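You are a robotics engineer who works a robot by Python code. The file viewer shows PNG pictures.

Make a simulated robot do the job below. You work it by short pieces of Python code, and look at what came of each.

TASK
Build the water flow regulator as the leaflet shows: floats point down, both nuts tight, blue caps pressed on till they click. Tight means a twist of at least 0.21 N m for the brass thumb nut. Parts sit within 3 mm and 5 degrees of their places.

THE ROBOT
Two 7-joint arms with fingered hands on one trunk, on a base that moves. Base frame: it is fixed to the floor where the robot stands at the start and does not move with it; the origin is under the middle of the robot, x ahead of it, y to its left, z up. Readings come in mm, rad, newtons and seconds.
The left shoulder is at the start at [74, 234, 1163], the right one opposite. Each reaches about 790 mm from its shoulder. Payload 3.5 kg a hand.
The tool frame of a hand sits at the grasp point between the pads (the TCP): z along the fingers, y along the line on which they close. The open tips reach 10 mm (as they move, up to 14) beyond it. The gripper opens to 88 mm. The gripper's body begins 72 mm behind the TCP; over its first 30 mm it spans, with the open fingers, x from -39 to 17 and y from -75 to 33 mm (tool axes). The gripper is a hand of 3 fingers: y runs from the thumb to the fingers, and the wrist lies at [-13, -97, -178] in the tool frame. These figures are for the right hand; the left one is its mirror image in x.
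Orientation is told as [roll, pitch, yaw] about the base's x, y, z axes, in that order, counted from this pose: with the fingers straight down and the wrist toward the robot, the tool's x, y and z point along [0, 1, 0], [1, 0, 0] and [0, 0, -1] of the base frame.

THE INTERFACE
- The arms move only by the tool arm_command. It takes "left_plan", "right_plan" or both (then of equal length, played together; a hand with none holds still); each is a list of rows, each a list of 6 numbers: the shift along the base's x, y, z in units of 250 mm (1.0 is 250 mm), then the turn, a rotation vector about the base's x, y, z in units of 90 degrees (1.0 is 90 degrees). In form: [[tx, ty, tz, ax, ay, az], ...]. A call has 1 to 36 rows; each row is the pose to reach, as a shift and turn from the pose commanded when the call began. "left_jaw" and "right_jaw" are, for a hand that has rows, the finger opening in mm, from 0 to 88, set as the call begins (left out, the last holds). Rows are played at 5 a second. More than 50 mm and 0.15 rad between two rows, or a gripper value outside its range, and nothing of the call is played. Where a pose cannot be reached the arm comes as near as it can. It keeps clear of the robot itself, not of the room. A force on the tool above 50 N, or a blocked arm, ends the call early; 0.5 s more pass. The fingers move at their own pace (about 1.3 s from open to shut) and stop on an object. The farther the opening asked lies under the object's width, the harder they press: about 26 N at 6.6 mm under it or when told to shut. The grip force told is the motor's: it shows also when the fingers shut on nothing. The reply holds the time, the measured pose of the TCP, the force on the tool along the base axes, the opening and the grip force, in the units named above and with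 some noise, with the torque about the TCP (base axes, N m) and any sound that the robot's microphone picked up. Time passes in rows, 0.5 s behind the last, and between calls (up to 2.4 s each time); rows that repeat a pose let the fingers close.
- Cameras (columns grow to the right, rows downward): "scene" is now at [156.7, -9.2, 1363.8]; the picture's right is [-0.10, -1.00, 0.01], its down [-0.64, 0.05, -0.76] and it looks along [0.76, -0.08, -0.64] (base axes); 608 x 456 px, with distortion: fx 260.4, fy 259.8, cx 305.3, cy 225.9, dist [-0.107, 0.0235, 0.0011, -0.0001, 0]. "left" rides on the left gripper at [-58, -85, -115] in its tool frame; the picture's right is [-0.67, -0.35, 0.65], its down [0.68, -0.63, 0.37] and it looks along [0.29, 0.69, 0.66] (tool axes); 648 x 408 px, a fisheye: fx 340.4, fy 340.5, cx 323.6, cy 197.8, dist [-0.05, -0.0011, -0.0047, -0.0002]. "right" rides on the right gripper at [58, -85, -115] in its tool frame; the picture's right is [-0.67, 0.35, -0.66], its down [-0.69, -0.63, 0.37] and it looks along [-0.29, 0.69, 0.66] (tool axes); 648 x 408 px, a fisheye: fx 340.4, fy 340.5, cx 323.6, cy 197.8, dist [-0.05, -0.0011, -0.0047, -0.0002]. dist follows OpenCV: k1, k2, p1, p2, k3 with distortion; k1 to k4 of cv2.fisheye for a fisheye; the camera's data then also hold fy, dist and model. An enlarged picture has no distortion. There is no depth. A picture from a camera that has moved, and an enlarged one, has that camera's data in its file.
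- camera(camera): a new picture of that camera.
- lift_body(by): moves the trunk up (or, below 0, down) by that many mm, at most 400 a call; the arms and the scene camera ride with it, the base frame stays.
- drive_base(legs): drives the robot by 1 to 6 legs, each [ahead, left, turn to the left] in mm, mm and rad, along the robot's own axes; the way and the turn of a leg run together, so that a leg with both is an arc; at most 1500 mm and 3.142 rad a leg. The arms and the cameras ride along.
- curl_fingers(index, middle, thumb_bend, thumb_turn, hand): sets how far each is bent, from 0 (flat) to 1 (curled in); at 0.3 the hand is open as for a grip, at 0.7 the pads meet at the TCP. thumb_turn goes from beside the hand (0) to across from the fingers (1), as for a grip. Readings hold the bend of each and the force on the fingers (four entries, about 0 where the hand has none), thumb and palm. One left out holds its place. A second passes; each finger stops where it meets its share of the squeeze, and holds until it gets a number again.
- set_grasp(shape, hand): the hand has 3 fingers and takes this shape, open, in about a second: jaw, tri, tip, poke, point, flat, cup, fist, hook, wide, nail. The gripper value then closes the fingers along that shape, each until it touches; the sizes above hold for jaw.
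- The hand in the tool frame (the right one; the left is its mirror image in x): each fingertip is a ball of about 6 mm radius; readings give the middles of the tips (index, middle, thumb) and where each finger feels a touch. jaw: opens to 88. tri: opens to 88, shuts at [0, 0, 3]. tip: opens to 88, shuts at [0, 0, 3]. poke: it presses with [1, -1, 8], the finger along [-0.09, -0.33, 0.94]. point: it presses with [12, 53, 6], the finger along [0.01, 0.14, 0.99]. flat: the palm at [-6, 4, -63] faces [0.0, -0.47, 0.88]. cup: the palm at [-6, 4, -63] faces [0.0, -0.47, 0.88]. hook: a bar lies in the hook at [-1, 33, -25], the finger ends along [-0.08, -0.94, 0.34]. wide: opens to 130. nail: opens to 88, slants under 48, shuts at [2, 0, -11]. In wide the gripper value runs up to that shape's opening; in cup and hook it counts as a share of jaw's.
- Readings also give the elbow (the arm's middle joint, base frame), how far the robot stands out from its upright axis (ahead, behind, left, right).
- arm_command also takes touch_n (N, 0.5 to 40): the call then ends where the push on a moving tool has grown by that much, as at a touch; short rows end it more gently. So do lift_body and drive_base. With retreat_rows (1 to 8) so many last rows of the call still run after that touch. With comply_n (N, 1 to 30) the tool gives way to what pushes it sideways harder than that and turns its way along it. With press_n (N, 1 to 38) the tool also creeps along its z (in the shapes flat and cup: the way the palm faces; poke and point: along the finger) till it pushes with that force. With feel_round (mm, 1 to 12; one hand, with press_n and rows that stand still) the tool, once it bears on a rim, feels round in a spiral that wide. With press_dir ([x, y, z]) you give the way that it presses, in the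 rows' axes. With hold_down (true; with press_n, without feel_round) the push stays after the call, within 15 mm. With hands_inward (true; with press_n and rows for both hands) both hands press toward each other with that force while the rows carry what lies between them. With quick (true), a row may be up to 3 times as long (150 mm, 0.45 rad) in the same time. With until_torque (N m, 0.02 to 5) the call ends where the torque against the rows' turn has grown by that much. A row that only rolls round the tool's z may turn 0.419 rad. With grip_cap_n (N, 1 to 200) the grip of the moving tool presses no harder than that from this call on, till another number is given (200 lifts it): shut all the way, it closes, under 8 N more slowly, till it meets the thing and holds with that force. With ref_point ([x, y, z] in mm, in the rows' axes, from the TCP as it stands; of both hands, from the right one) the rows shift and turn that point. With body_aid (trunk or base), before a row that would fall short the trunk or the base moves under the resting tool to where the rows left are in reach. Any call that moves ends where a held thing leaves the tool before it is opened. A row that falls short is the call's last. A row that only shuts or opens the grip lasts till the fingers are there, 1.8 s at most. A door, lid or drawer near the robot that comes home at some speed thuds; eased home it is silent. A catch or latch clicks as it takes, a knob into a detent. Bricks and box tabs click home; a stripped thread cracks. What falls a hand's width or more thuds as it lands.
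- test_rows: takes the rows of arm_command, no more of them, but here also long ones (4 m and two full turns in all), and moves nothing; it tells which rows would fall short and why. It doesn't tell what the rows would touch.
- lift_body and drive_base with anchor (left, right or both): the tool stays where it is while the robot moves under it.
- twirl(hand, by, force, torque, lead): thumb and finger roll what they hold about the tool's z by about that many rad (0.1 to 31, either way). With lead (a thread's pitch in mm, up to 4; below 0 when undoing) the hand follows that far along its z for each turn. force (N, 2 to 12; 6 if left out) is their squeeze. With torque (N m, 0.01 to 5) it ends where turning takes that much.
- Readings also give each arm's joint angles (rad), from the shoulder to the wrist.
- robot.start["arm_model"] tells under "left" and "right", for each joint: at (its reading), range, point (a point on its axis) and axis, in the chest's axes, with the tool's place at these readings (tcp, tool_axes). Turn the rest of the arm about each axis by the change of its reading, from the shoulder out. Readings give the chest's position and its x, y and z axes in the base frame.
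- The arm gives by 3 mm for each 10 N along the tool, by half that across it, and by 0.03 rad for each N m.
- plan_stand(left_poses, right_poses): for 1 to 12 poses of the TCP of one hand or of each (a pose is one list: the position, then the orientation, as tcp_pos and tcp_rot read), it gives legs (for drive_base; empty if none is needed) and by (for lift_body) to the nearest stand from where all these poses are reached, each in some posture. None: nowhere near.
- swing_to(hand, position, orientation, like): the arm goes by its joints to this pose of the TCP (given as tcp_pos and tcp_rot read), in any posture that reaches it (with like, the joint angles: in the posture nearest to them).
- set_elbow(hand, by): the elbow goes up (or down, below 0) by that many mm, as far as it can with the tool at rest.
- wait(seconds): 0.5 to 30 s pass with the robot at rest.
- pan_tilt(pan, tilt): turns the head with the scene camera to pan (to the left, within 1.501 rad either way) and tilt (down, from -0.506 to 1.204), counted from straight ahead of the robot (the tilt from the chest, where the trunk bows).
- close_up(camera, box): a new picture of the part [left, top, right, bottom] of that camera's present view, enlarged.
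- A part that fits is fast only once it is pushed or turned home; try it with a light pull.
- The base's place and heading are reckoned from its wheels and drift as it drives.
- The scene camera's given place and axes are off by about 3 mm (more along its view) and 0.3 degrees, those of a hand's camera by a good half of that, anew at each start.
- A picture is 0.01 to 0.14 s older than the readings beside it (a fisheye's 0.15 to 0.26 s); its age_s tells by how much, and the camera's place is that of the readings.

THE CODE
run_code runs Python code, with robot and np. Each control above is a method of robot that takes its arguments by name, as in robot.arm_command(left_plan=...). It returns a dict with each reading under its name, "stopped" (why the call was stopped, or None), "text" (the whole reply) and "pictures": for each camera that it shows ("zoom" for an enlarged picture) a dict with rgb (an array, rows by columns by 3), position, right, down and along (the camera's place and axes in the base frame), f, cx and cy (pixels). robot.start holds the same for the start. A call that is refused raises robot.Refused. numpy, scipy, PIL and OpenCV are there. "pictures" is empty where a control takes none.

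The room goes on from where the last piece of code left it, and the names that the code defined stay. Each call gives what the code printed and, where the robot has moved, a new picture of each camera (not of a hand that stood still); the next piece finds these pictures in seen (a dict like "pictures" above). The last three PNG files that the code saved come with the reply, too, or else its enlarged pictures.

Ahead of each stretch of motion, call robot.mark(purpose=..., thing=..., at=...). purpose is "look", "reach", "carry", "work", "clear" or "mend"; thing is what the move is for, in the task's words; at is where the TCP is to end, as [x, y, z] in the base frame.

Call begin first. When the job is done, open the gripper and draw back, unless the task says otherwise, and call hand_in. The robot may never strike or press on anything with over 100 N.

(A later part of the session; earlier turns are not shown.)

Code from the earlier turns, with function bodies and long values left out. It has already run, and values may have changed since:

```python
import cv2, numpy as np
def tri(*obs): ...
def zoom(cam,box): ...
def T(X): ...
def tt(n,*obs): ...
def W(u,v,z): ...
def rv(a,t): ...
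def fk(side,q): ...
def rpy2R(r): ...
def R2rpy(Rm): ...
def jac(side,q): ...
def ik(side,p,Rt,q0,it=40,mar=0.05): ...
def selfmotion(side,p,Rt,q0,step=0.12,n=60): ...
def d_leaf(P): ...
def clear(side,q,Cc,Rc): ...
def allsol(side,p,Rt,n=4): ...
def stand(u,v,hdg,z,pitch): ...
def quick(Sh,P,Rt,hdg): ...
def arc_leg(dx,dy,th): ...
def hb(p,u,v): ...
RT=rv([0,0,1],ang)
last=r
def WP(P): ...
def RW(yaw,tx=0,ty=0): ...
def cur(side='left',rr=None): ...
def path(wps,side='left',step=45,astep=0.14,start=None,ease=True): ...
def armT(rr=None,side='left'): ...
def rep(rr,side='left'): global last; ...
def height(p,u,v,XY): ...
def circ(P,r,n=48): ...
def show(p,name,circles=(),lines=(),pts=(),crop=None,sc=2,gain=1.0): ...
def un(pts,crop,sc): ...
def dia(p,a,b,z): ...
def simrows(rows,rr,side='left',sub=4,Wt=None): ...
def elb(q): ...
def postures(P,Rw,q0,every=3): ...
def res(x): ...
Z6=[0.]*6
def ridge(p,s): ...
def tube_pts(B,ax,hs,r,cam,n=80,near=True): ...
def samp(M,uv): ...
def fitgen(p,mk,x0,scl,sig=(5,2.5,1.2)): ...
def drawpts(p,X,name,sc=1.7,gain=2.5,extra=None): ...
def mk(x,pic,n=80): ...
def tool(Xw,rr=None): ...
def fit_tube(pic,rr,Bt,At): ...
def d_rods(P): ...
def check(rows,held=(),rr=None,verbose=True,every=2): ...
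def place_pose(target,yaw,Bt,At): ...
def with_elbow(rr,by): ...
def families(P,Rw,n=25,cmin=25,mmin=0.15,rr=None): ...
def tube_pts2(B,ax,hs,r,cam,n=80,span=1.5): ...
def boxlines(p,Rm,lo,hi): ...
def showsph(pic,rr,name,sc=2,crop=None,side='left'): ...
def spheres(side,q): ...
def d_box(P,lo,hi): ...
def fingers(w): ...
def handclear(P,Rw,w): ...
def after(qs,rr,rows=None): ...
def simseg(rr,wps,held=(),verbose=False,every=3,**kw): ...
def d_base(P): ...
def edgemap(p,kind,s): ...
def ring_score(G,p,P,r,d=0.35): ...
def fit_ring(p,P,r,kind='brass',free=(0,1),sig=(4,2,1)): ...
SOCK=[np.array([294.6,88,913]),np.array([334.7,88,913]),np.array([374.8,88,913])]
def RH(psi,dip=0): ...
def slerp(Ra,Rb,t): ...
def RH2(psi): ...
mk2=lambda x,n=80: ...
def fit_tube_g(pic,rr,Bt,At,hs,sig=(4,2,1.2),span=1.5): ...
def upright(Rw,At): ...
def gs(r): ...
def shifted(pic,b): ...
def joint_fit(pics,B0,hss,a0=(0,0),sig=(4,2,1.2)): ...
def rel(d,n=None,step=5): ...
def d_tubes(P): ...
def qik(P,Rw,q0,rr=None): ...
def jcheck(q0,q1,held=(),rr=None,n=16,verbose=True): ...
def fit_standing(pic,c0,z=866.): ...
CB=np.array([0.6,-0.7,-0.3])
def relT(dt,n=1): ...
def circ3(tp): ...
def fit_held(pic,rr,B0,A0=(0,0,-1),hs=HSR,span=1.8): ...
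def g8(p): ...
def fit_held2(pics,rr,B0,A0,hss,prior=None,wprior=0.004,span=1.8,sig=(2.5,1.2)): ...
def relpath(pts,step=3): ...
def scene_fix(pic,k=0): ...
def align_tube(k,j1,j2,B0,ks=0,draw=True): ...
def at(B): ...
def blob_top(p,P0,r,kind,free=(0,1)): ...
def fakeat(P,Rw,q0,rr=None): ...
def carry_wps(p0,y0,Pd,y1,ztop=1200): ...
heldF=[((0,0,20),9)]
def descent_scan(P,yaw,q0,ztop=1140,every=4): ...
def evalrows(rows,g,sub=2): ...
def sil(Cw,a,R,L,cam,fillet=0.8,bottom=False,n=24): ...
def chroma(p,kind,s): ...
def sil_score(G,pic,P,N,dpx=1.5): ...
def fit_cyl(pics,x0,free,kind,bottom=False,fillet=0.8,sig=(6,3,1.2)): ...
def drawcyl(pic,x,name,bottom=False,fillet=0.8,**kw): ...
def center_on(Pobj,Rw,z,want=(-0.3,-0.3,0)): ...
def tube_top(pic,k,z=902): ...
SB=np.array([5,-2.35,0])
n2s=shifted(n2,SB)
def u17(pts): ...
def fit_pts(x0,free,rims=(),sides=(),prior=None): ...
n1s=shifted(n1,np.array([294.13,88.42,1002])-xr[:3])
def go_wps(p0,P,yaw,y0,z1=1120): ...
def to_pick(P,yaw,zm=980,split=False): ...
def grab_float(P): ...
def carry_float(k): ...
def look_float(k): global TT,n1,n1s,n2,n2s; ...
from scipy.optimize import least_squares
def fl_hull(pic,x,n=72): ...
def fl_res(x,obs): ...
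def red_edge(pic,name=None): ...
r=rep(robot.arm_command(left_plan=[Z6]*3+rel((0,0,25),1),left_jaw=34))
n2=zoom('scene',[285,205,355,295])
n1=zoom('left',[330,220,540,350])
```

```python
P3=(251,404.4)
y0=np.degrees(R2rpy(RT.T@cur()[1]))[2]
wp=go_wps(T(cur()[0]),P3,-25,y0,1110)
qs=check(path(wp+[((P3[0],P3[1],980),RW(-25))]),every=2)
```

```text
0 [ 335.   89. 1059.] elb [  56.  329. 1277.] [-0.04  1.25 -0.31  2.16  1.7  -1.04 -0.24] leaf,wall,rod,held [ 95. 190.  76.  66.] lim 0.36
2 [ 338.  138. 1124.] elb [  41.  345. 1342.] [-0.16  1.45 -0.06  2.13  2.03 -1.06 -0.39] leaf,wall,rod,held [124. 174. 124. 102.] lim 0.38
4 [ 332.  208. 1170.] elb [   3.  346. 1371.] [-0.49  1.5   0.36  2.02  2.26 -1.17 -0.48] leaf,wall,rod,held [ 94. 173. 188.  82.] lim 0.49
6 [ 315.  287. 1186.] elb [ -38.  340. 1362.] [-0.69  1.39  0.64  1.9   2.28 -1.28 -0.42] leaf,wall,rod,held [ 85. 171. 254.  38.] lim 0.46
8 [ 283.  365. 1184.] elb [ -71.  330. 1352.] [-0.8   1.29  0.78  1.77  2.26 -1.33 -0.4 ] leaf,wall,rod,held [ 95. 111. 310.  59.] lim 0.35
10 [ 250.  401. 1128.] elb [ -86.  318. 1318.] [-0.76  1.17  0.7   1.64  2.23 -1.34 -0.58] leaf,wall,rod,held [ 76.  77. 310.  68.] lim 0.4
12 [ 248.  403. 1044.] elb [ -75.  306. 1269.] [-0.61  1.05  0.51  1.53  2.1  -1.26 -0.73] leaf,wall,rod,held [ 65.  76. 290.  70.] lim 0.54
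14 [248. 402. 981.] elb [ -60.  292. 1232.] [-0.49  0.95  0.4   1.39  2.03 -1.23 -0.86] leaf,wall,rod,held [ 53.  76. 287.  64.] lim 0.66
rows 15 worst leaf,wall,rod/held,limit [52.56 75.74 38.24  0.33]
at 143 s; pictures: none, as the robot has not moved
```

```python
robot.mark(purpose='reach',thing='third float',at=list(W(*P3,896)))
to_pick(P3,-25,split=True)
g=last;Rw=RW(-25)
qs=check(path([(center_on(P3,Rw,896),Rw)],step=22),every=1)
for by in (60,115):
    g=with_elbow(last,by);print(by);check(path([(center_on(P3,Rw,896),Rw)],step=22),rr=g,every=4)
```

```text
t 146.1 stop: None | TCP [ 250.3  406.6 1109.6] rpy [  0.   -0.2 -25.1] | F [-0.7  0.8 -0.3] Tq [-0.022 -0.002 -0.01 ] | w 34.5 g 0.1
   elbow [ -81.  315. 1304.] q [-0.707, 1.126, 0.661, 1.62, 2.197, -1.347, -0.6] clear(leaf,wall) [71. 74.] chest [  -1.2 -193.5 1381.6]
    ["left joints allow a turn about the tool's z of: [3.665, -2.443]"]
rows 4 worst leaf,wall,rod/held,limit [49.62 74.1  62.65  0.48]
t 147.4 stop: None | TCP [252.  404.  978.5] rpy [  0.   -0.2 -25.1] | F [ 0.8 -0.1  0.8] Tq [ 0.005 -0.009 -0.02 ] | w 34.5 g 0.1
   elbow [ -55.  289. 1228.] q [-0.473, 0.929, 0.415, 1.382, 2.012, -1.255, -0.857] clear(leaf,wall) [49. 74.] chest [  -1.3 -193.6 1381.6]
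    ["left joints allow a turn about the tool's z of: [3.316, -4.014]"]
0 [250. 404. 969.] elb [ -54.  288. 1221.] [-0.45  0.91  0.4   1.35  2.   -1.25 -0.88] leaf,wall,rod,held [ 41.  74. 288.  63.] lim 0.7
1 [250. 404. 949.] elb [ -46.  283. 1210.] [-0.41  0.88  0.38  1.29  1.98 -1.24 -0.94] leaf,wall,rod,held [ 27.  74. 288.  59.] lim 0.74
2 [250. 404. 928.] elb [ -37.  277. 1199.] [-0.37  0.85  0.36  1.22  1.97 -1.24 -0.99] leaf,wall,rod,held [ 12.  74. 289.  55.] lim 0.78
3 [249. 405. 907.] elb [ -27.  272. 1189.] [-0.33  0.82  0.35  1.14  1.95 -1.23 -1.06] leaf,wall,rod,held [ -1.  74. 287.  52.] lim 0.82
4 [249. 405. 897.] elb [ -21.  270. 1185.] [-0.3   0.81  0.34  1.1   1.95 -1.23 -1.09] leaf,wall,rod,held [ -7.  73. 282.  50.] lim 0.85
rows 5 worst leaf,wall,rod/held,limit [-7.13 73.39 49.88  0.7 ]
60
0 [250. 404. 969.] elb [ -49.  320. 1279.] [-0.54  1.16  0.13  1.35  2.28 -0.94 -1.07] leaf,wall,rod,held [ 55.  74. 288.  63.] lim 0.58
4 [249. 405. 897.] elb [ -21.  299. 1225.] [-0.35  1.    0.03  1.09  2.24 -0.98 -1.23] leaf,wall,rod,held [ 23.  73. 289.  50.] lim 0.63
rows 5 worst leaf,wall,rod/held,limit [22.73 73.4  49.87  0.58]
115
0 [250. 404. 969.] elb [ -19.  341. 1333.] [-0.52  1.41 -0.21  1.35  2.73 -0.71 -1.4 ] leaf,wall,rod,held [ 55.  74. 288.  63.] lim 0.13
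4 [249. 405. 897.] elb [  -2.  323. 1265.] [-0.3   1.2  -0.34  1.1   2.65 -0.78 -1.47] leaf,wall,rod,held [ 50.  73. 289.  50.] lim 0.21
rows 5 worst leaf,wall,rod/held,limit [49.55 73.35 50.    0.13]
at 147 s; pictures: scene, left
```

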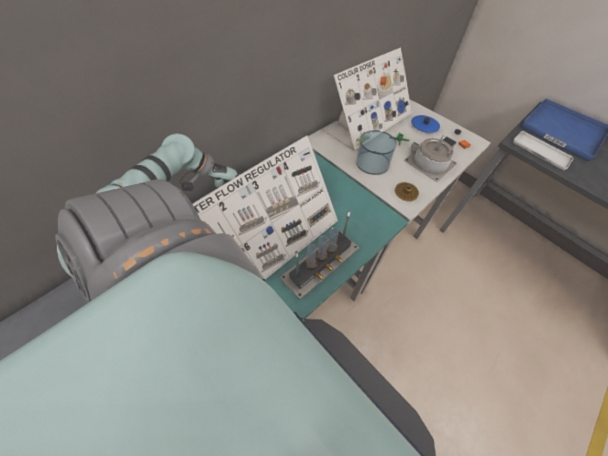

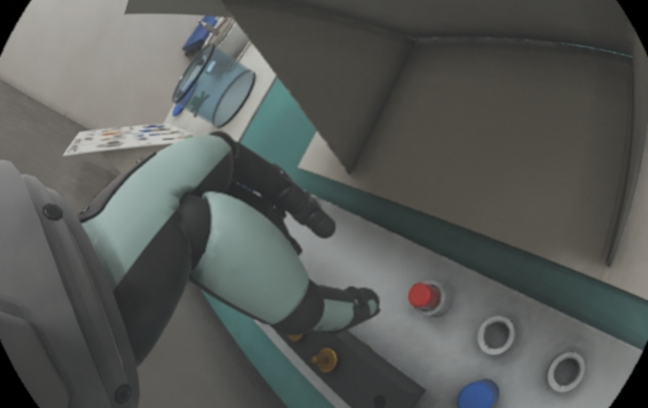

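```python
m1=zoom('left',[385,255,465,335])
x,s_=fit_cyl([m1],[*P3,897.3,8,12,0,0],(0,1),'red');print(x,s_)
rep(robot.set_elbow(hand='left',by=105))
qs=check(path([(center_on(P3,Rw,896),Rw)],step=22),every=1)
m1=zoom('left',[385,255,465,335])
x,s_=fit_cyl([m1],[*P3,897.3,8,12,0,0],(0,1),'red');print(x,s_);drawcyl(m1,x,'o1')
```

```text
[251.221 404.928 897.3     8.     12.      0.      0.   ] 0.45131107162889617
t 148.6 stop: None | TCP [253.4 405.4 979.1] rpy [  0.1   0.1 -24.9] | F [-0.6 -0.2  0.6] Tq [-0.005  0.009 -0.01 ] | w 34.5 g 0.0
   elbow [ -29.  341. 1337.] q [-0.581, 1.384, -0.086, 1.386, 2.611, -0.742, -1.281] clear(leaf,wall) [55. 74.] chest [  -2.2 -192.6 1379.8]
0 [250. 405. 971.] elb [ -29.  339. 1323.] [-0.55  1.36 -0.11  1.36  2.6  -0.75 -1.29] leaf,wall,rod,held [ 55.  74. 289.  64.] lim 0.27
1 [249. 404. 950.] elb [ -26.  335. 1304.] [-0.48  1.3  -0.16  1.3   2.57 -0.76 -1.31] leaf,wall,rod,held [ 55.  74. 289.  60.] lim 0.29
2 [249. 404. 930.] elb [ -21.  330. 1285.] [-0.42  1.25 -0.2   1.23  2.55 -0.78 -1.34] leaf,wall,rod,held [ 55.  74. 289.  56.] lim 0.31
3 [248. 404. 909.] elb [ -15.  324. 1266.] [-0.37  1.19 -0.23  1.16  2.54 -0.8  -1.37] leaf,wall,rod,held [ 53.  74. 289.  52.] lim 0.33
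4 [248. 405. 898.] elb [ -12.  320. 1256.] [-0.34  1.16 -0.24  1.11  2.53 -0.82 -1.39] leaf,wall,rod,held [ 46.  74. 289.  50.] lim 0.33
rows 5 worst leaf,wall,rod/held,limit [45.76 73.5  49.72  0.27]
[251.052 406.264 897.3     8.     12.      0.      0.   ] 0.42725255839831094
at 149 s; pictures: scene, o1.png
```

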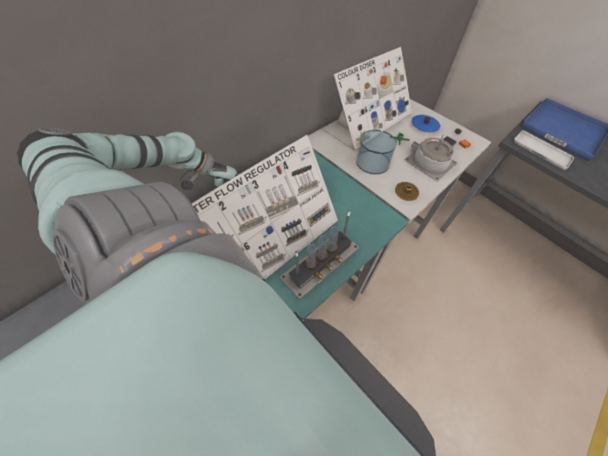

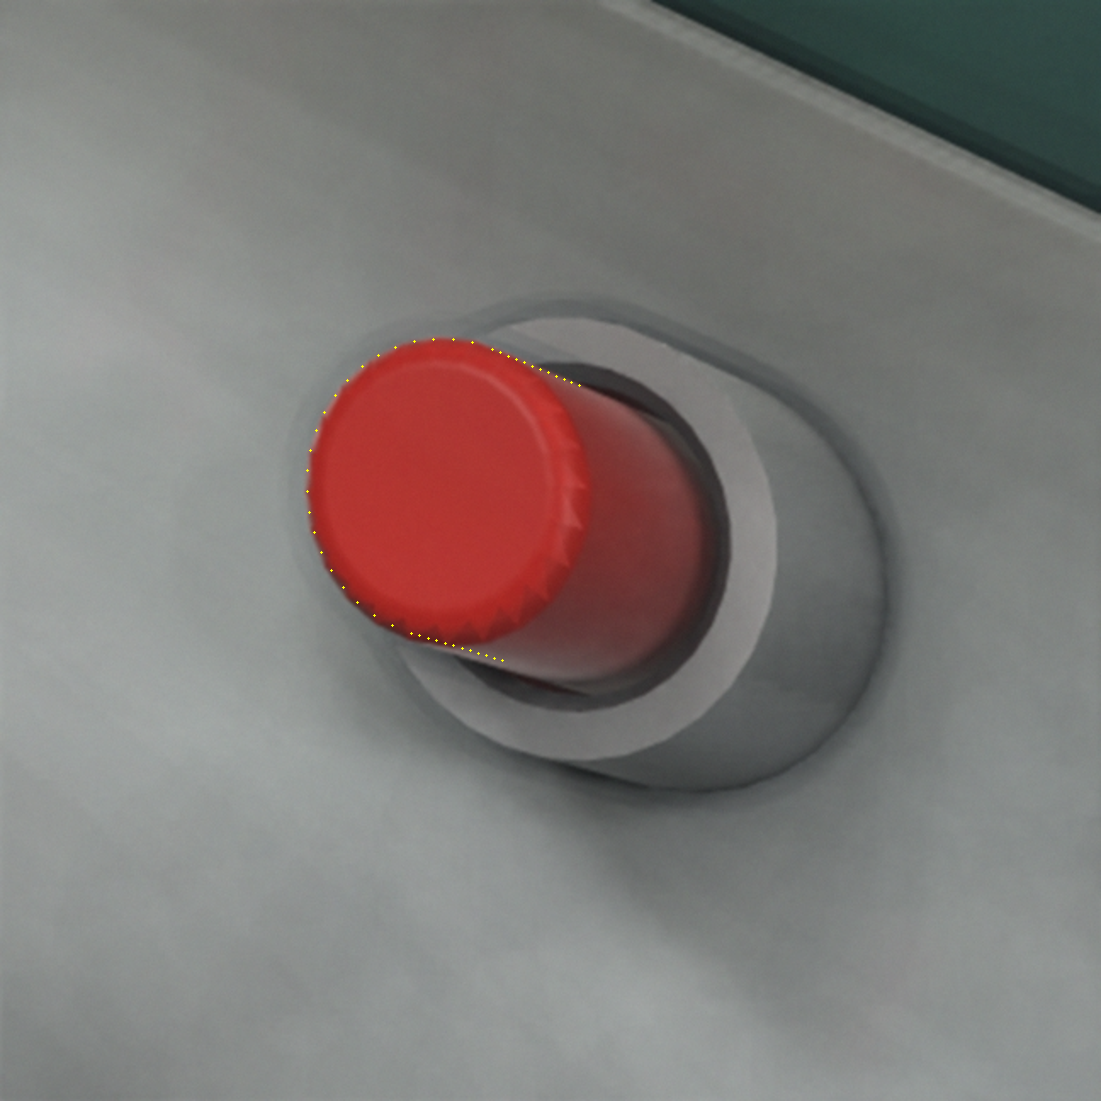

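```python
P3=(251.1,405.5)
rep(robot.arm_command(left_plan=path([(center_on(P3,Rw,897),Rw)],step=22)))
m2=zoom('left',[295,215,405,325])
x,s_=fit_cyl([m2],[*P3,897.3,8,12,0,0],(0,1,2),'red');print(x,s_,tool(W(*x[:3]))+CB)
x2,s_=fit_cyl([m1,m2],[*P3,897.3,8,12,0,0],(0,1,2,3),'red');print(x2,s_,tool(W(*x2[:3]))+CB)
drawcyl(m2,x2,'o1')
```

```text
t 150.1 stop: None | TCP [250.4 403.  898.5] rpy [ -0.    0.1 -25. ] | F [ 0.  -0.2  0.2] Tq [-0.017 -0.01   0.   ] | w 34.5 g 0.1
   elbow [ -13.  311. 1248.] q [-0.351, 1.129, -0.171, 1.121, 2.452, -0.845, -1.337] clear(leaf,wall) [42. 74.] chest [  -2.3 -192.6 1380.3]
    ["left joints allow a turn about the tool's z of: [1.047, -1.222]"]
[249.964 405.43  900.706   8.     12.      0.      0.   ] 0.41237056670791733 [ 2.575 -2.13  -2.504]
[248.308 405.78  902.469   7.931  12.      0.      0.   ] 0.276153098664631 [ 2.193 -3.78  -4.266]
at 150 s; pictures: scene, left, o1.png
```

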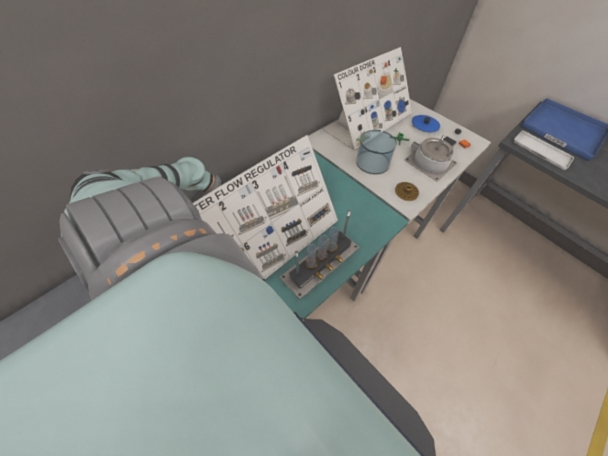

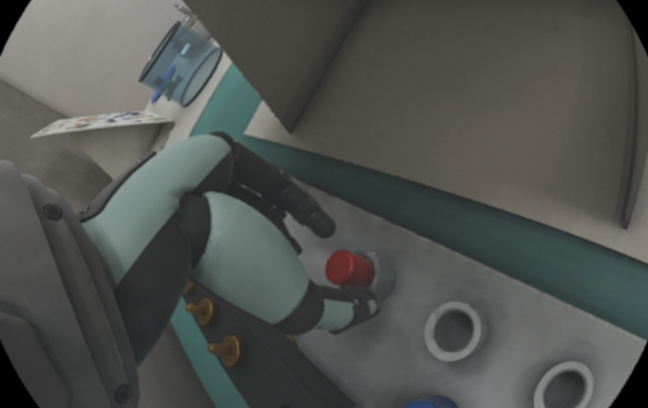

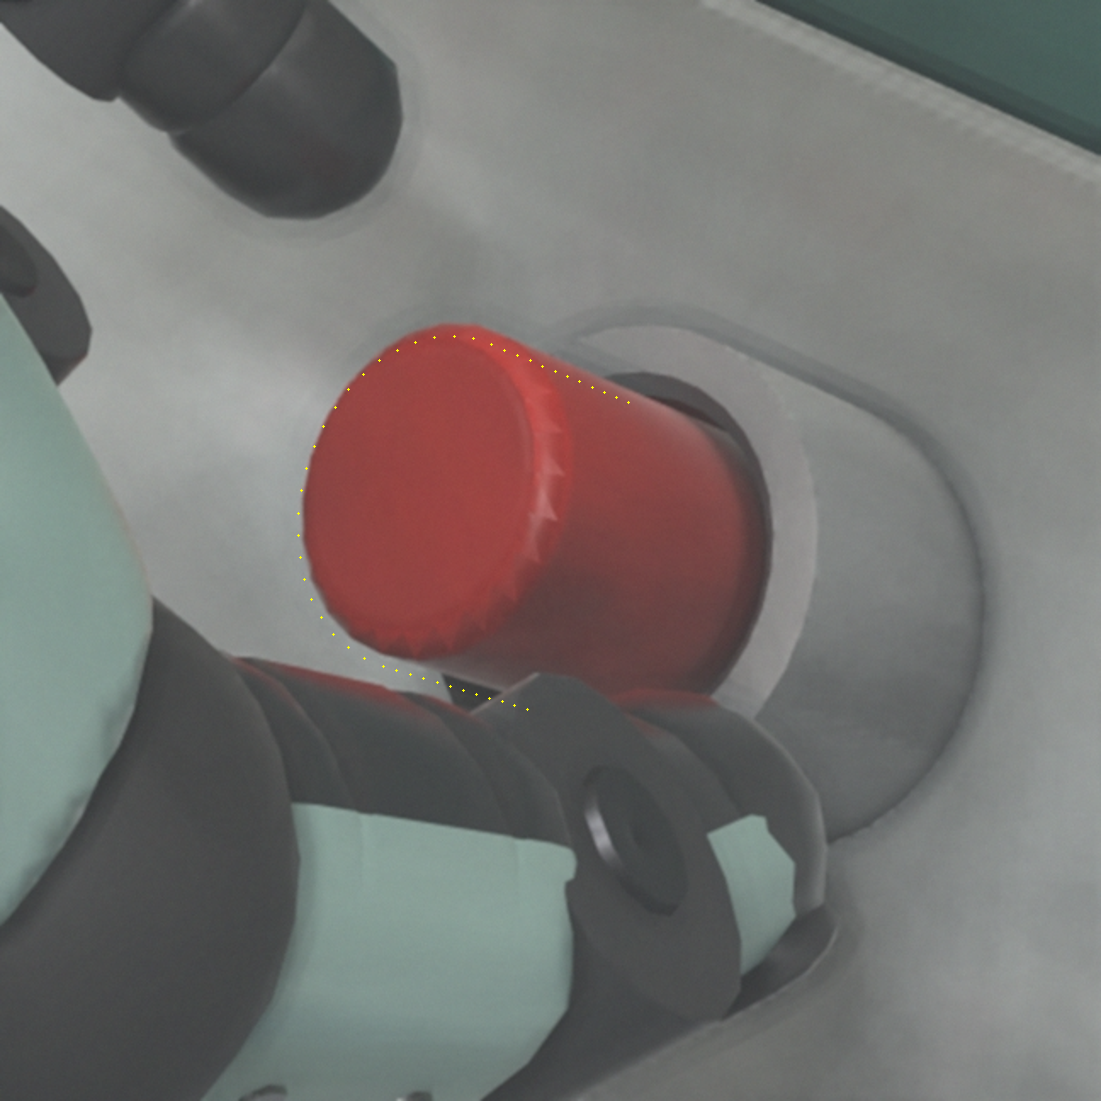

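```python
r=rep(robot.arm_command(left_plan=relT((2.1,-1.3,2.6))*6,left_jaw=0,grip_cap_n=5));gs(r)
m3=zoom('left',[295,200,435,340]);show(m3,'o1',sc=1.7)
x,s_=fit_cyl([m3],[250,405,899,8,12,0,0],(0,1,2),'red');print(x,s_,tool(W(*x[:3]))+CB)
```

```text
t 151.4 stop: None | TCP [250.2 406.1 895.4] rpy [ -0.    0.1 -25. ] | F [0.4 1.2 0. ] Tq [ 0.009  0.005 -0.01 ] | w 11.4 g 5.4
   elbow [ -13.  315. 1247.] q [-0.34, 1.119, -0.171, 1.098, 2.454, -0.859, -1.347] clear(leaf,wall) [40. 72.] chest [  -2.3 -192.7 1380.3]
    ["left joints allow a turn about the tool's z of: [1.047, -1.222]"]
   tips [[-0.7, 10.0, 3.2], [8.1, -2.8, -40.7], [0.2, -14.7, 2.1]] F [4.4, 0.0, 0.0, 0.0, 4.4, 0.1] touch [[-1.3, 5.9, 3.0], None, [-0.6, -9.4, 3.4]]
[259.918 405.354 889.898   8.     12.      0.      0.   ] 0.25143521398056 [4.047 8.4   5.193]
at 151 s; pictures: scene, left, o1.png
```

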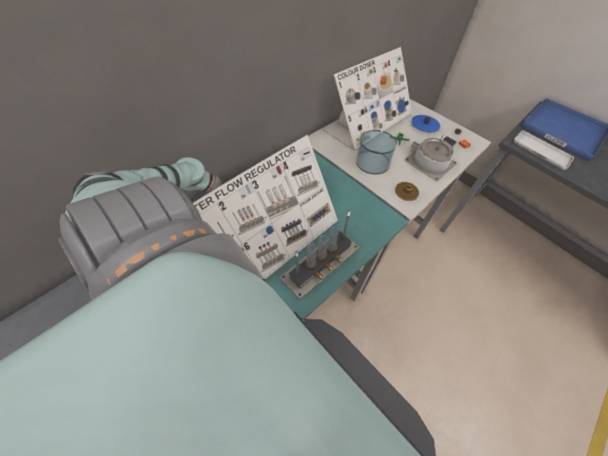

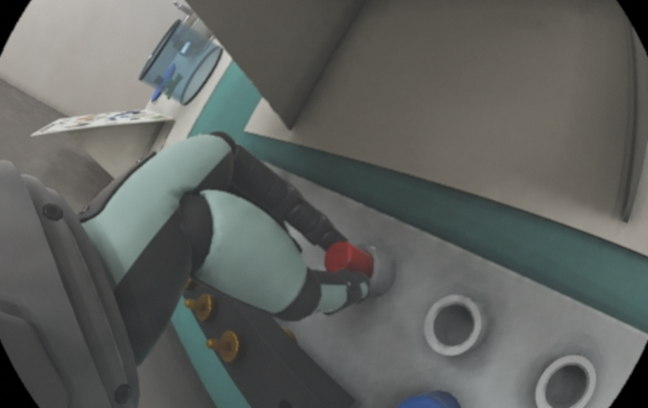

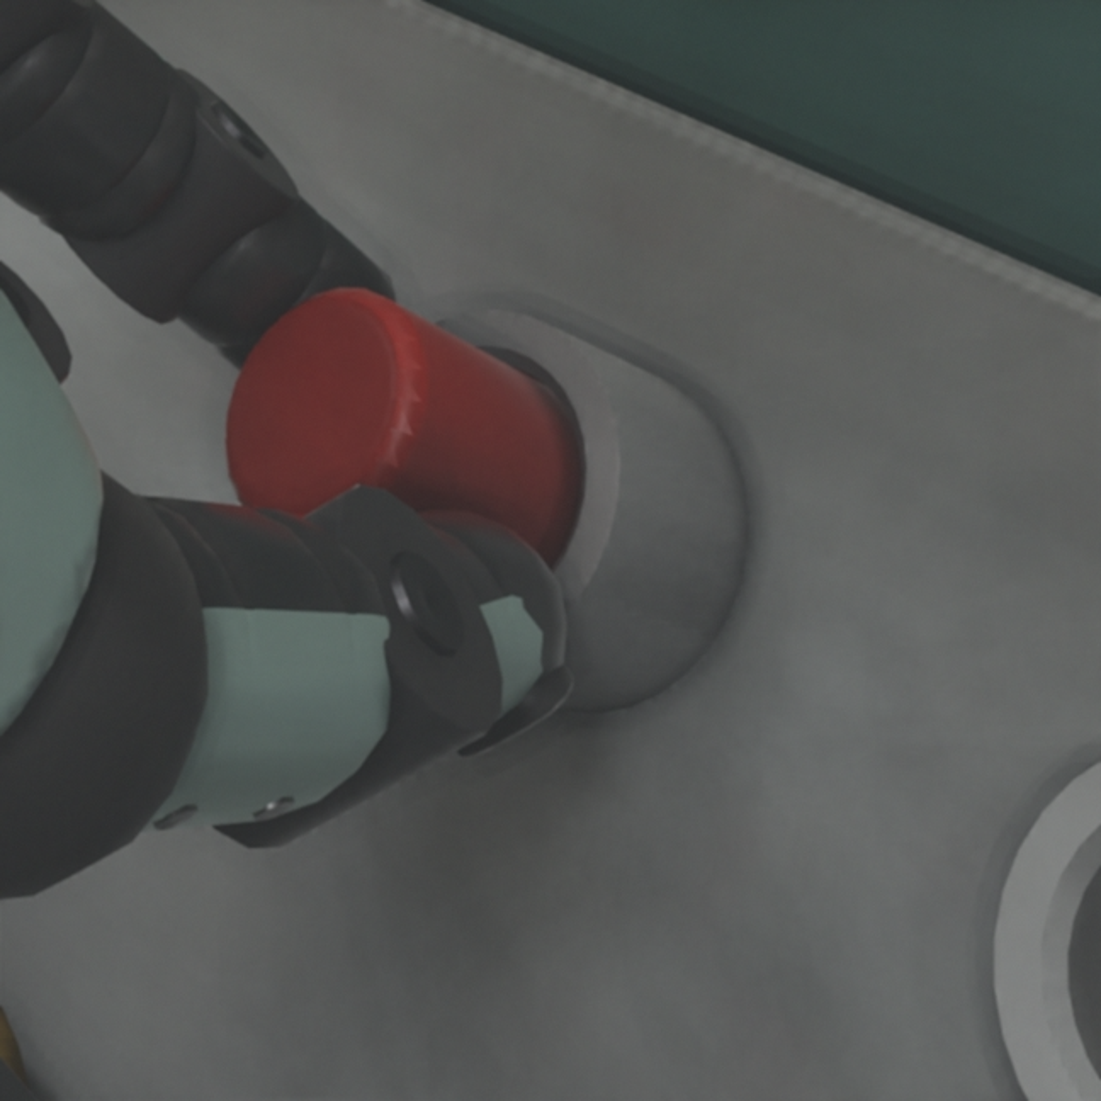

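```python
k=2
p0=T(cur()[0]);Rp=RW(-60)
Pd=np.array([SOCK[k][0]+2.6,SOCK[k][1]+0.3,1034.])
robot.mark(purpose='carry',thing='float into the right tube',at=list(WP(Pd-[0,0,22])))
rows=rel((0,0,16),2)+path([(p0+[0,0,125],None)])
check(rows,heldF,verbose=False)
r=rep(robot.arm_command(left_plan=rows));gs(r)
um=max(p0[0]+40,245)
wps=[((p0[0]+6,p0[1],1110),RW(-25)),((um,380,1187),RW(-32)),(((um+Pd[0])/2+14,275,1198),RW(-46)),((Pd[0]+2,150,1135),Rp),(Pd+[0,3,35],Rp),(Pd,Rp)]
rows=path(wps);rows+=[rows[-1]];qs=check(rows,heldF,every=3)
Cc,Rc=armT();assert min(min(clear('left',q,Cc,Rc)) for q in qs)>30 and r['left_finger forces'][0]>3
r=rep(robot.arm_command(left_plan=rows));gs(r)
look_float(2)
```

```text
rows 6 worst leaf,wall,rod/held,limit [46.76 71.96 52.81  0.27]
t 153.1 stop: None | TCP [ 248.7  405.3 1020.6] rpy [  0.1   0.1 -25. ] | F [-0.8  0.4  0.2] Tq [-0.027  0.007 -0.01 ] | w 9.2 g 4.9
   elbow [ -52.  335. 1341.] q [-0.721, 1.337, 0.187, 1.471, 2.445, -0.853, -1.079] clear(leaf,wall) [61. 73.] chest [  -1.8 -192.7 1381.9]
    ["left joints allow a turn about the tool's z of: [3.491, -1.047]"]
   tips [[-0.8, 9.8, 4.0], [6.2, -3.1, -46.7], [0.0, -13.6, 3.2]] F [4.7, 0.0, 0.0, 0.0, 4.7, 0.0] touch [[-1.0, 7.1, 3.7], None, [-0.7, -9.0, 3.4]]
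0 [ 248.  406. 1044.] elb [ -57.  337. 1357.] [-0.8   1.37  0.27  1.51  2.47 -0.86 -1.05] leaf,wall,rod,held [ 68.  72. 293.  73.] lim 0.35
3 [ 275.  394. 1171.] elb [ -57.  336. 1423.] [-1.13  1.49  0.78  1.62  2.57 -1.07 -0.82] leaf,wall,rod,held [ 97.  79. 324.  73.] lim 0.02
6 [ 341.  290. 1199.] elb [   4.  341. 1452.] [-1.08  1.71  0.79  1.78  2.59 -1.02 -0.77] leaf,wall,rod,held [ 98. 164. 257.  44.] lim 0.07
9 [ 376.  174. 1154.] elb [ 106.  316. 1494.] [-1.13  2.11  0.64  1.88  2.81 -0.65 -1.14] leaf,wall,rod,held [108. 203. 147. 104.] lim 0.02
12 [ 377.  165. 1147.] elb [ 114.  312. 1497.] [-1.13  2.14  0.61  1.9   2.83 -0.6  -1.18] leaf,wall,rod,held [112. 207. 138. 109.] lim 0.02
14 [ 377.  165. 1147.] elb [ 114.  312. 1497.] [-1.13  2.14  0.61  1.9   2.83 -0.6  -1.18] leaf,wall,rod,held [112. 207. 138. 109.] lim 0.02
rows 15 worst leaf,wall,rod/held,limit [68.3  71.6  44.49  0.02]
t 156.3 stop: None | TCP [ 378.4   89.2 1033.1] rpy [ -0.3  -0.1 -59.9] | F [-0.4 -0.3 -0.8] Tq [0.003 0.014 0.02 ] | w 9.1 g 5.0
   elbow [ 103.  325. 1288.] q [0.211, 1.262, -0.597, 1.988, 1.717, -0.909, -0.33] clear(leaf,wall) [ 91. 192.] chest [  -0.3 -193.  1381.9]
    ["left joints allow a turn about the tool's z of: [4.014, -2.618]"]
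   tips [[-0.8, 9.8, 4.0], [6.2, -3.1, -46.7], [-0.7, -13.4, 2.8]] F [4.5, 0.1, 0.0, 0.0, 4.6, 0.0] touch [[-1.6, 7.0, 3.0], None, [-1.2, -8.3, 2.7]]
tube top [ 374.425   87.913 1002.   ] 0.3907396383358981
hand ring [ 374.126   88.102 1002.      12.   ] 23.085187050424338
at 156 s; pictures: scene, left, o1.png, o2.png
```

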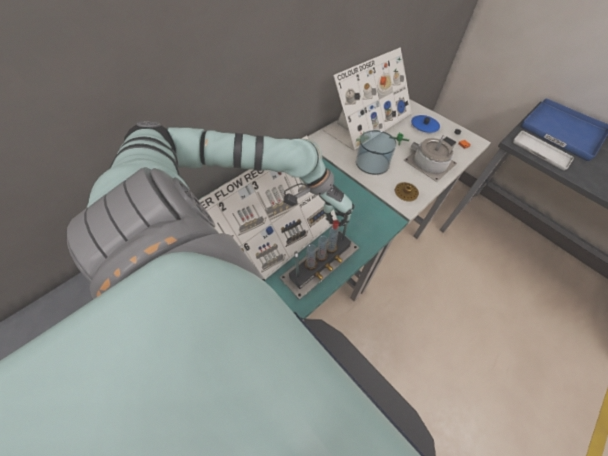

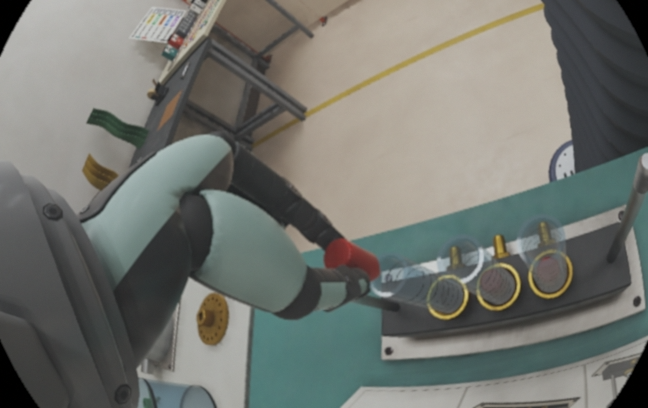

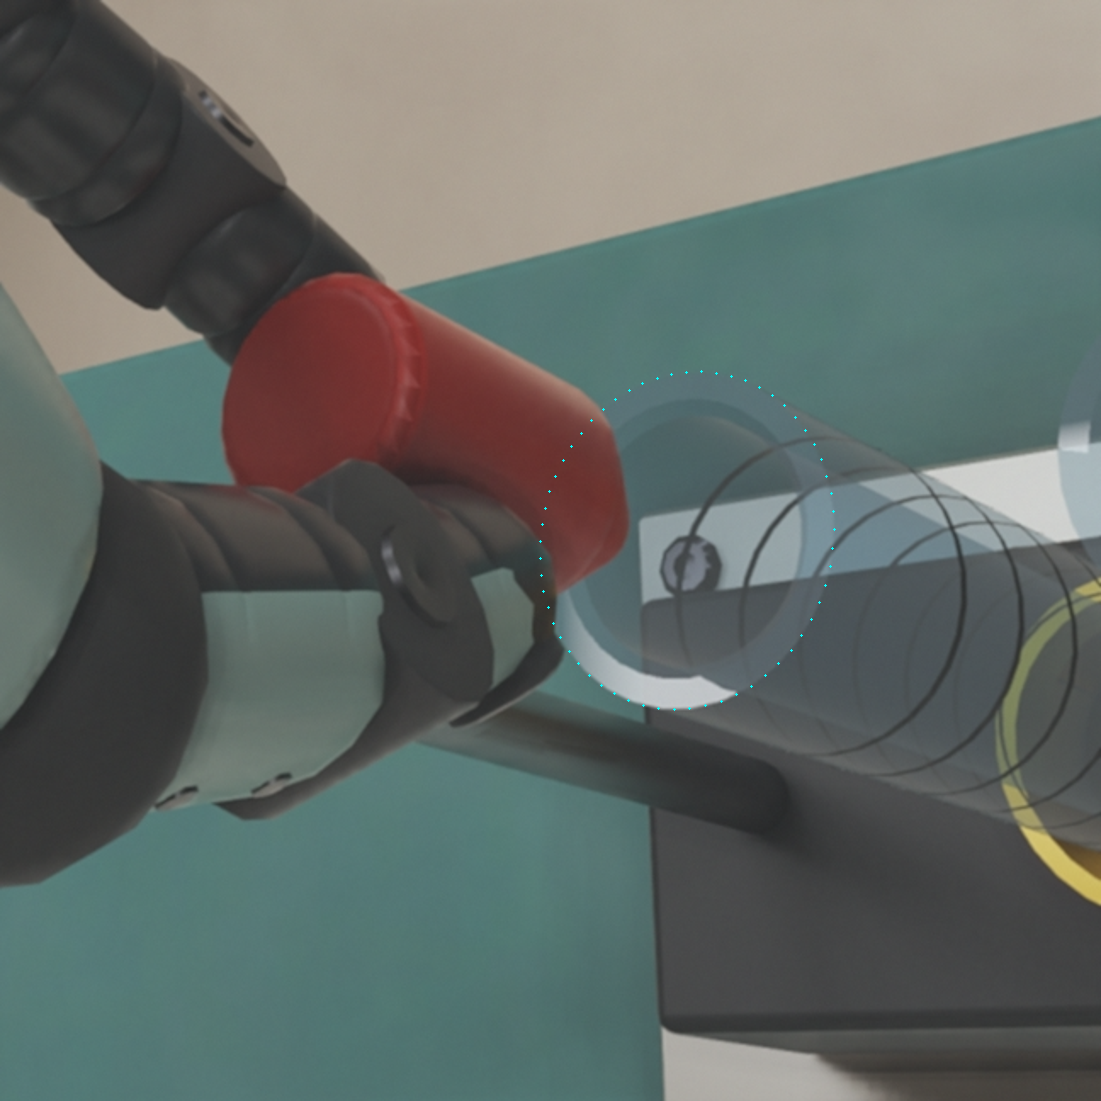

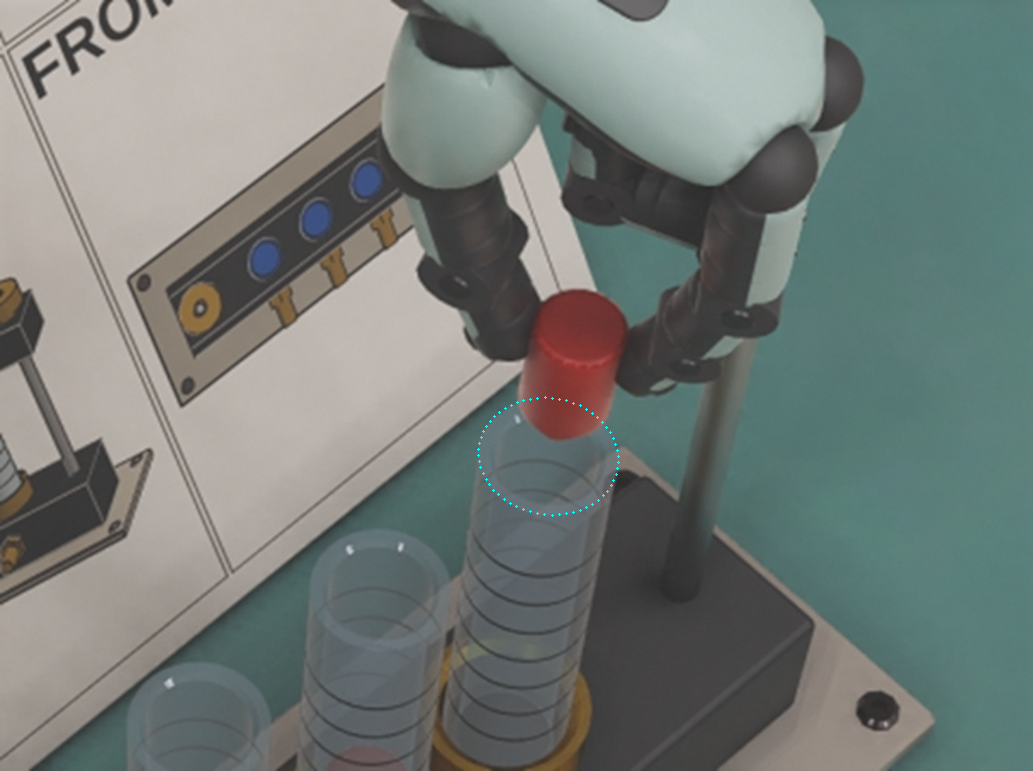

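```python
hp=u17([(223,415),(230,372),(252,328),(290,292),(335,274),(370,277),(430,306),(510,350),(585,395),(610,420),(623,470),(629,510),(620,545),(590,572),(560,592),(226,455),(236,482)])
sp=u17([(579,289),(553,296),(536,315),(530,335),(524,365),(519,392),(525,415),(540,431),(562,440),(588,433),(604,418),(612,398),(620,365),(627,330),(620,307),(603,294)])
obs=[(n1s,hp),(n2s,sp)]
x0=np.array([375,87,1040,0,0,7.5,22,33,2.])
o=least_squares(lambda x:np.r_[fl_res(x,obs),(x[8]-2)*.3],x0,x_scale=[1,1,1,.02,.02,.3,1,1,.5]);x=o.x
print(x.round(3),np.abs(o.fun).max().round(2),o.fun.std().round(2))
ax=np.array([x[3],x[4],1]);ax/=np.linalg.norm(ax)
print('shoulder',x[:3]-ax*x[6],'tip',x[:3]-ax*x[7],'rim',TT, 'tool top',tool(W(*x[:3])))
```

```text
[ 376.196   87.099 1041.71    -0.006   -0.037    7.611   23.7     33.023
    2.171] 0.51 0.24
shoulder [ 376.35    87.971 1018.027] tip [ 376.41    88.314 1008.71 ] rim [ 374.425   87.913 1002.   ] tool top [-3.002  0.69  -8.594]
at 156 s; pictures: none, as the robot has not moved
```

```python
r=rep(robot.arm_command(left_plan=relpath([(-2.0,0,-6),(-2.0,0,-14),(-2.0,0.2,-21)],step=4),touch_n=2));gs(r)
look_float(2)
```

```text
t 157.8 stop: None | TCP [ 375.2   89.5 1012.1] rpy [ -0.3  -0.1 -59.9] | F [0.6 0.4 0.2] Tq [ 0.    0.   -0.03] | w 9.1 g 5.1
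   elbow [ 101.  322. 1272.] q [0.187, 1.225, -0.614, 1.955, 1.681, -0.885, -0.368] clear(leaf,wall) [ 76. 197.] chest [  -0.3 -193.5 1381.8]
    ["left joints allow a turn about the tool's z of: [4.014, -2.618]"]
   tips [[-0.8, 9.8, 4.0], [6.2, -3.1, -46.7], [-0.7, -13.4, 2.8]] F [4.5, 0.1, 0.1, 0.0, 4.5, 0.0] touch [[-1.1, 6.7, 2.8], None, [-1.4, -8.6, 3.0]]
tube top [ 374.512   87.786 1002.   ] 0.39262533355051515
hand ring [ 375.059   88.159 1002.      12.   ] -0.4939166564007775
at 158 s; pictures: scene, left, o1.png, o2.png
```

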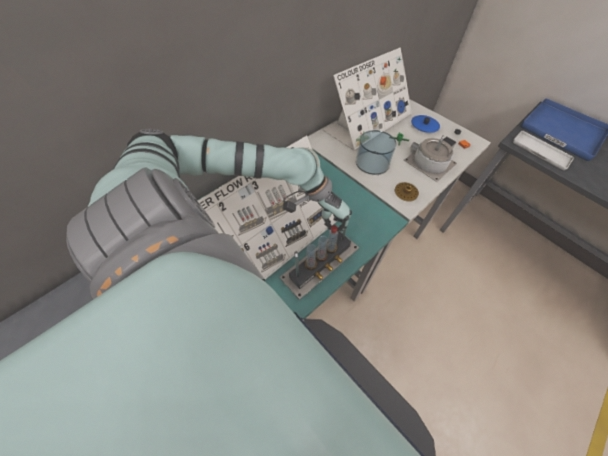

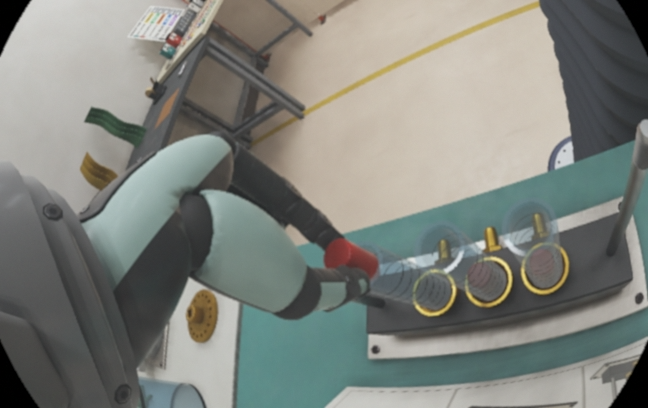

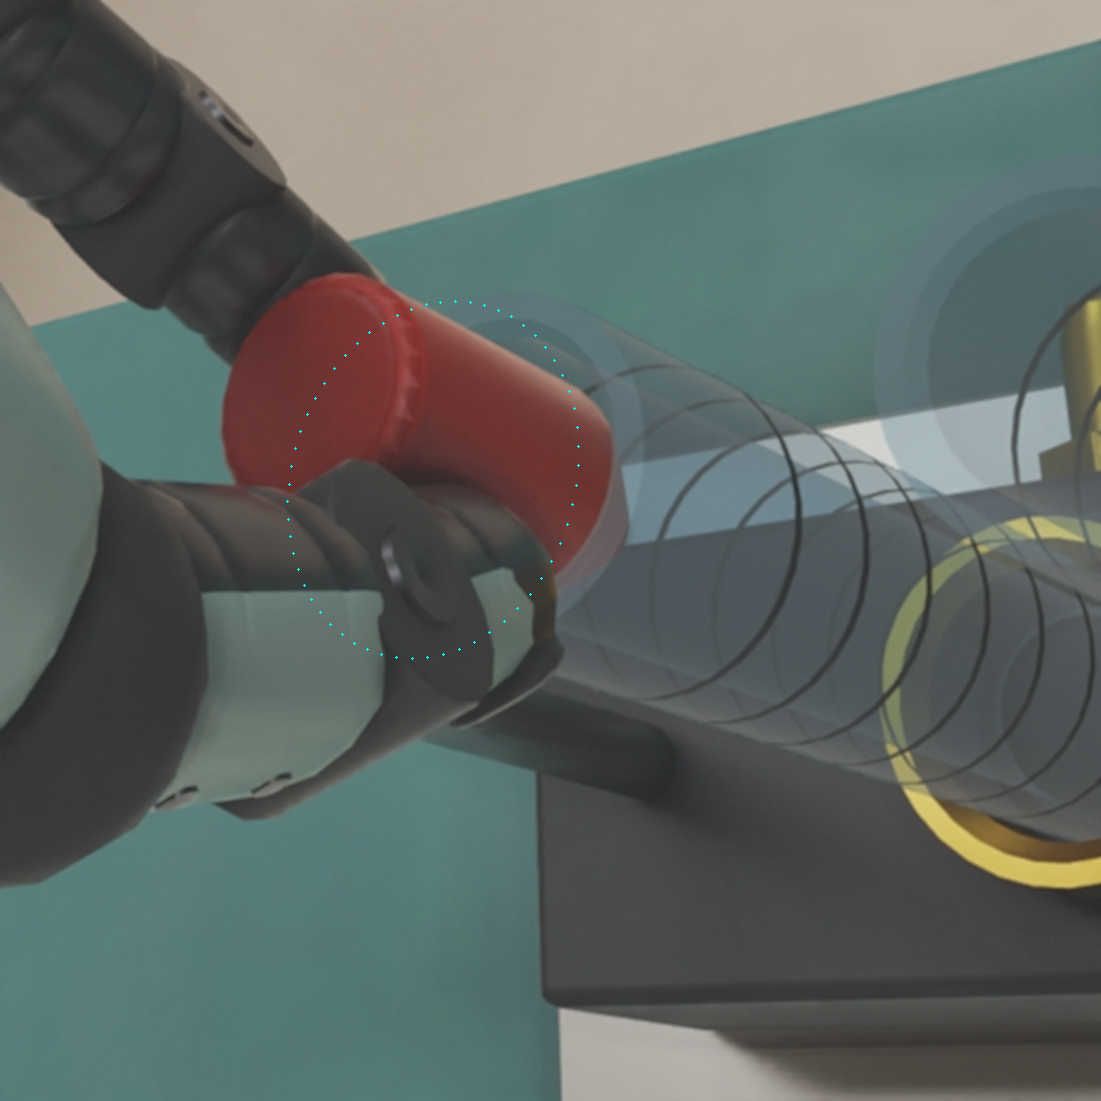

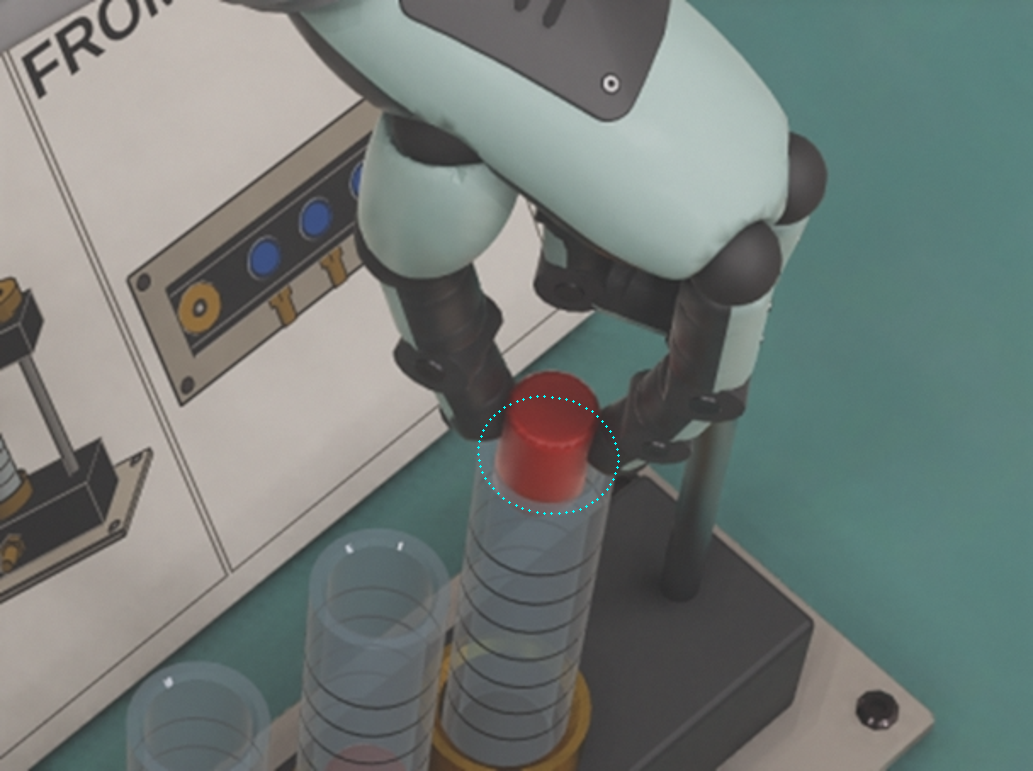

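```python
robot.mark(purpose='clear',thing='float in the right tube',at=list(W(375,89.5,1050)))
r=rep(robot.arm_command(left_plan=[Z6]*3+rel((0,0,38),2),left_jaw=34));gs(r)
n2=zoom('scene',[285,205,355,295]);show(shifted(n2,SB),'o2',sc=1.5)
```

```text
t 160.5 stop: None | TCP [ 374.9   87.4 1052. ] rpy [ -0.2  -0.1 -59.9] | F [-0.3 -0.8 -0.4] Tq [-0.017 -0.01  -0.01 ] | w 31.9 g 0.1
   elbow [ 102.  331. 1299.] q [0.215, 1.311, -0.579, 2.035, 1.74, -0.911, -0.298] clear(leaf,wall) [105. 188.] chest [  -0.4 -193.7 1381.9]
    ["left joints allow a turn about the tool's z of: [4.014, -2.618]"]
   tips [[-0.1, 22.8, 3.6], [8.2, -2.8, -39.9], [-0.9, -24.4, 3.3]] F [0.0, 0.0, 0.1, 0.1, 0.0, 0.0] touch None
at 160 s; pictures: scene, left, o2.png
```

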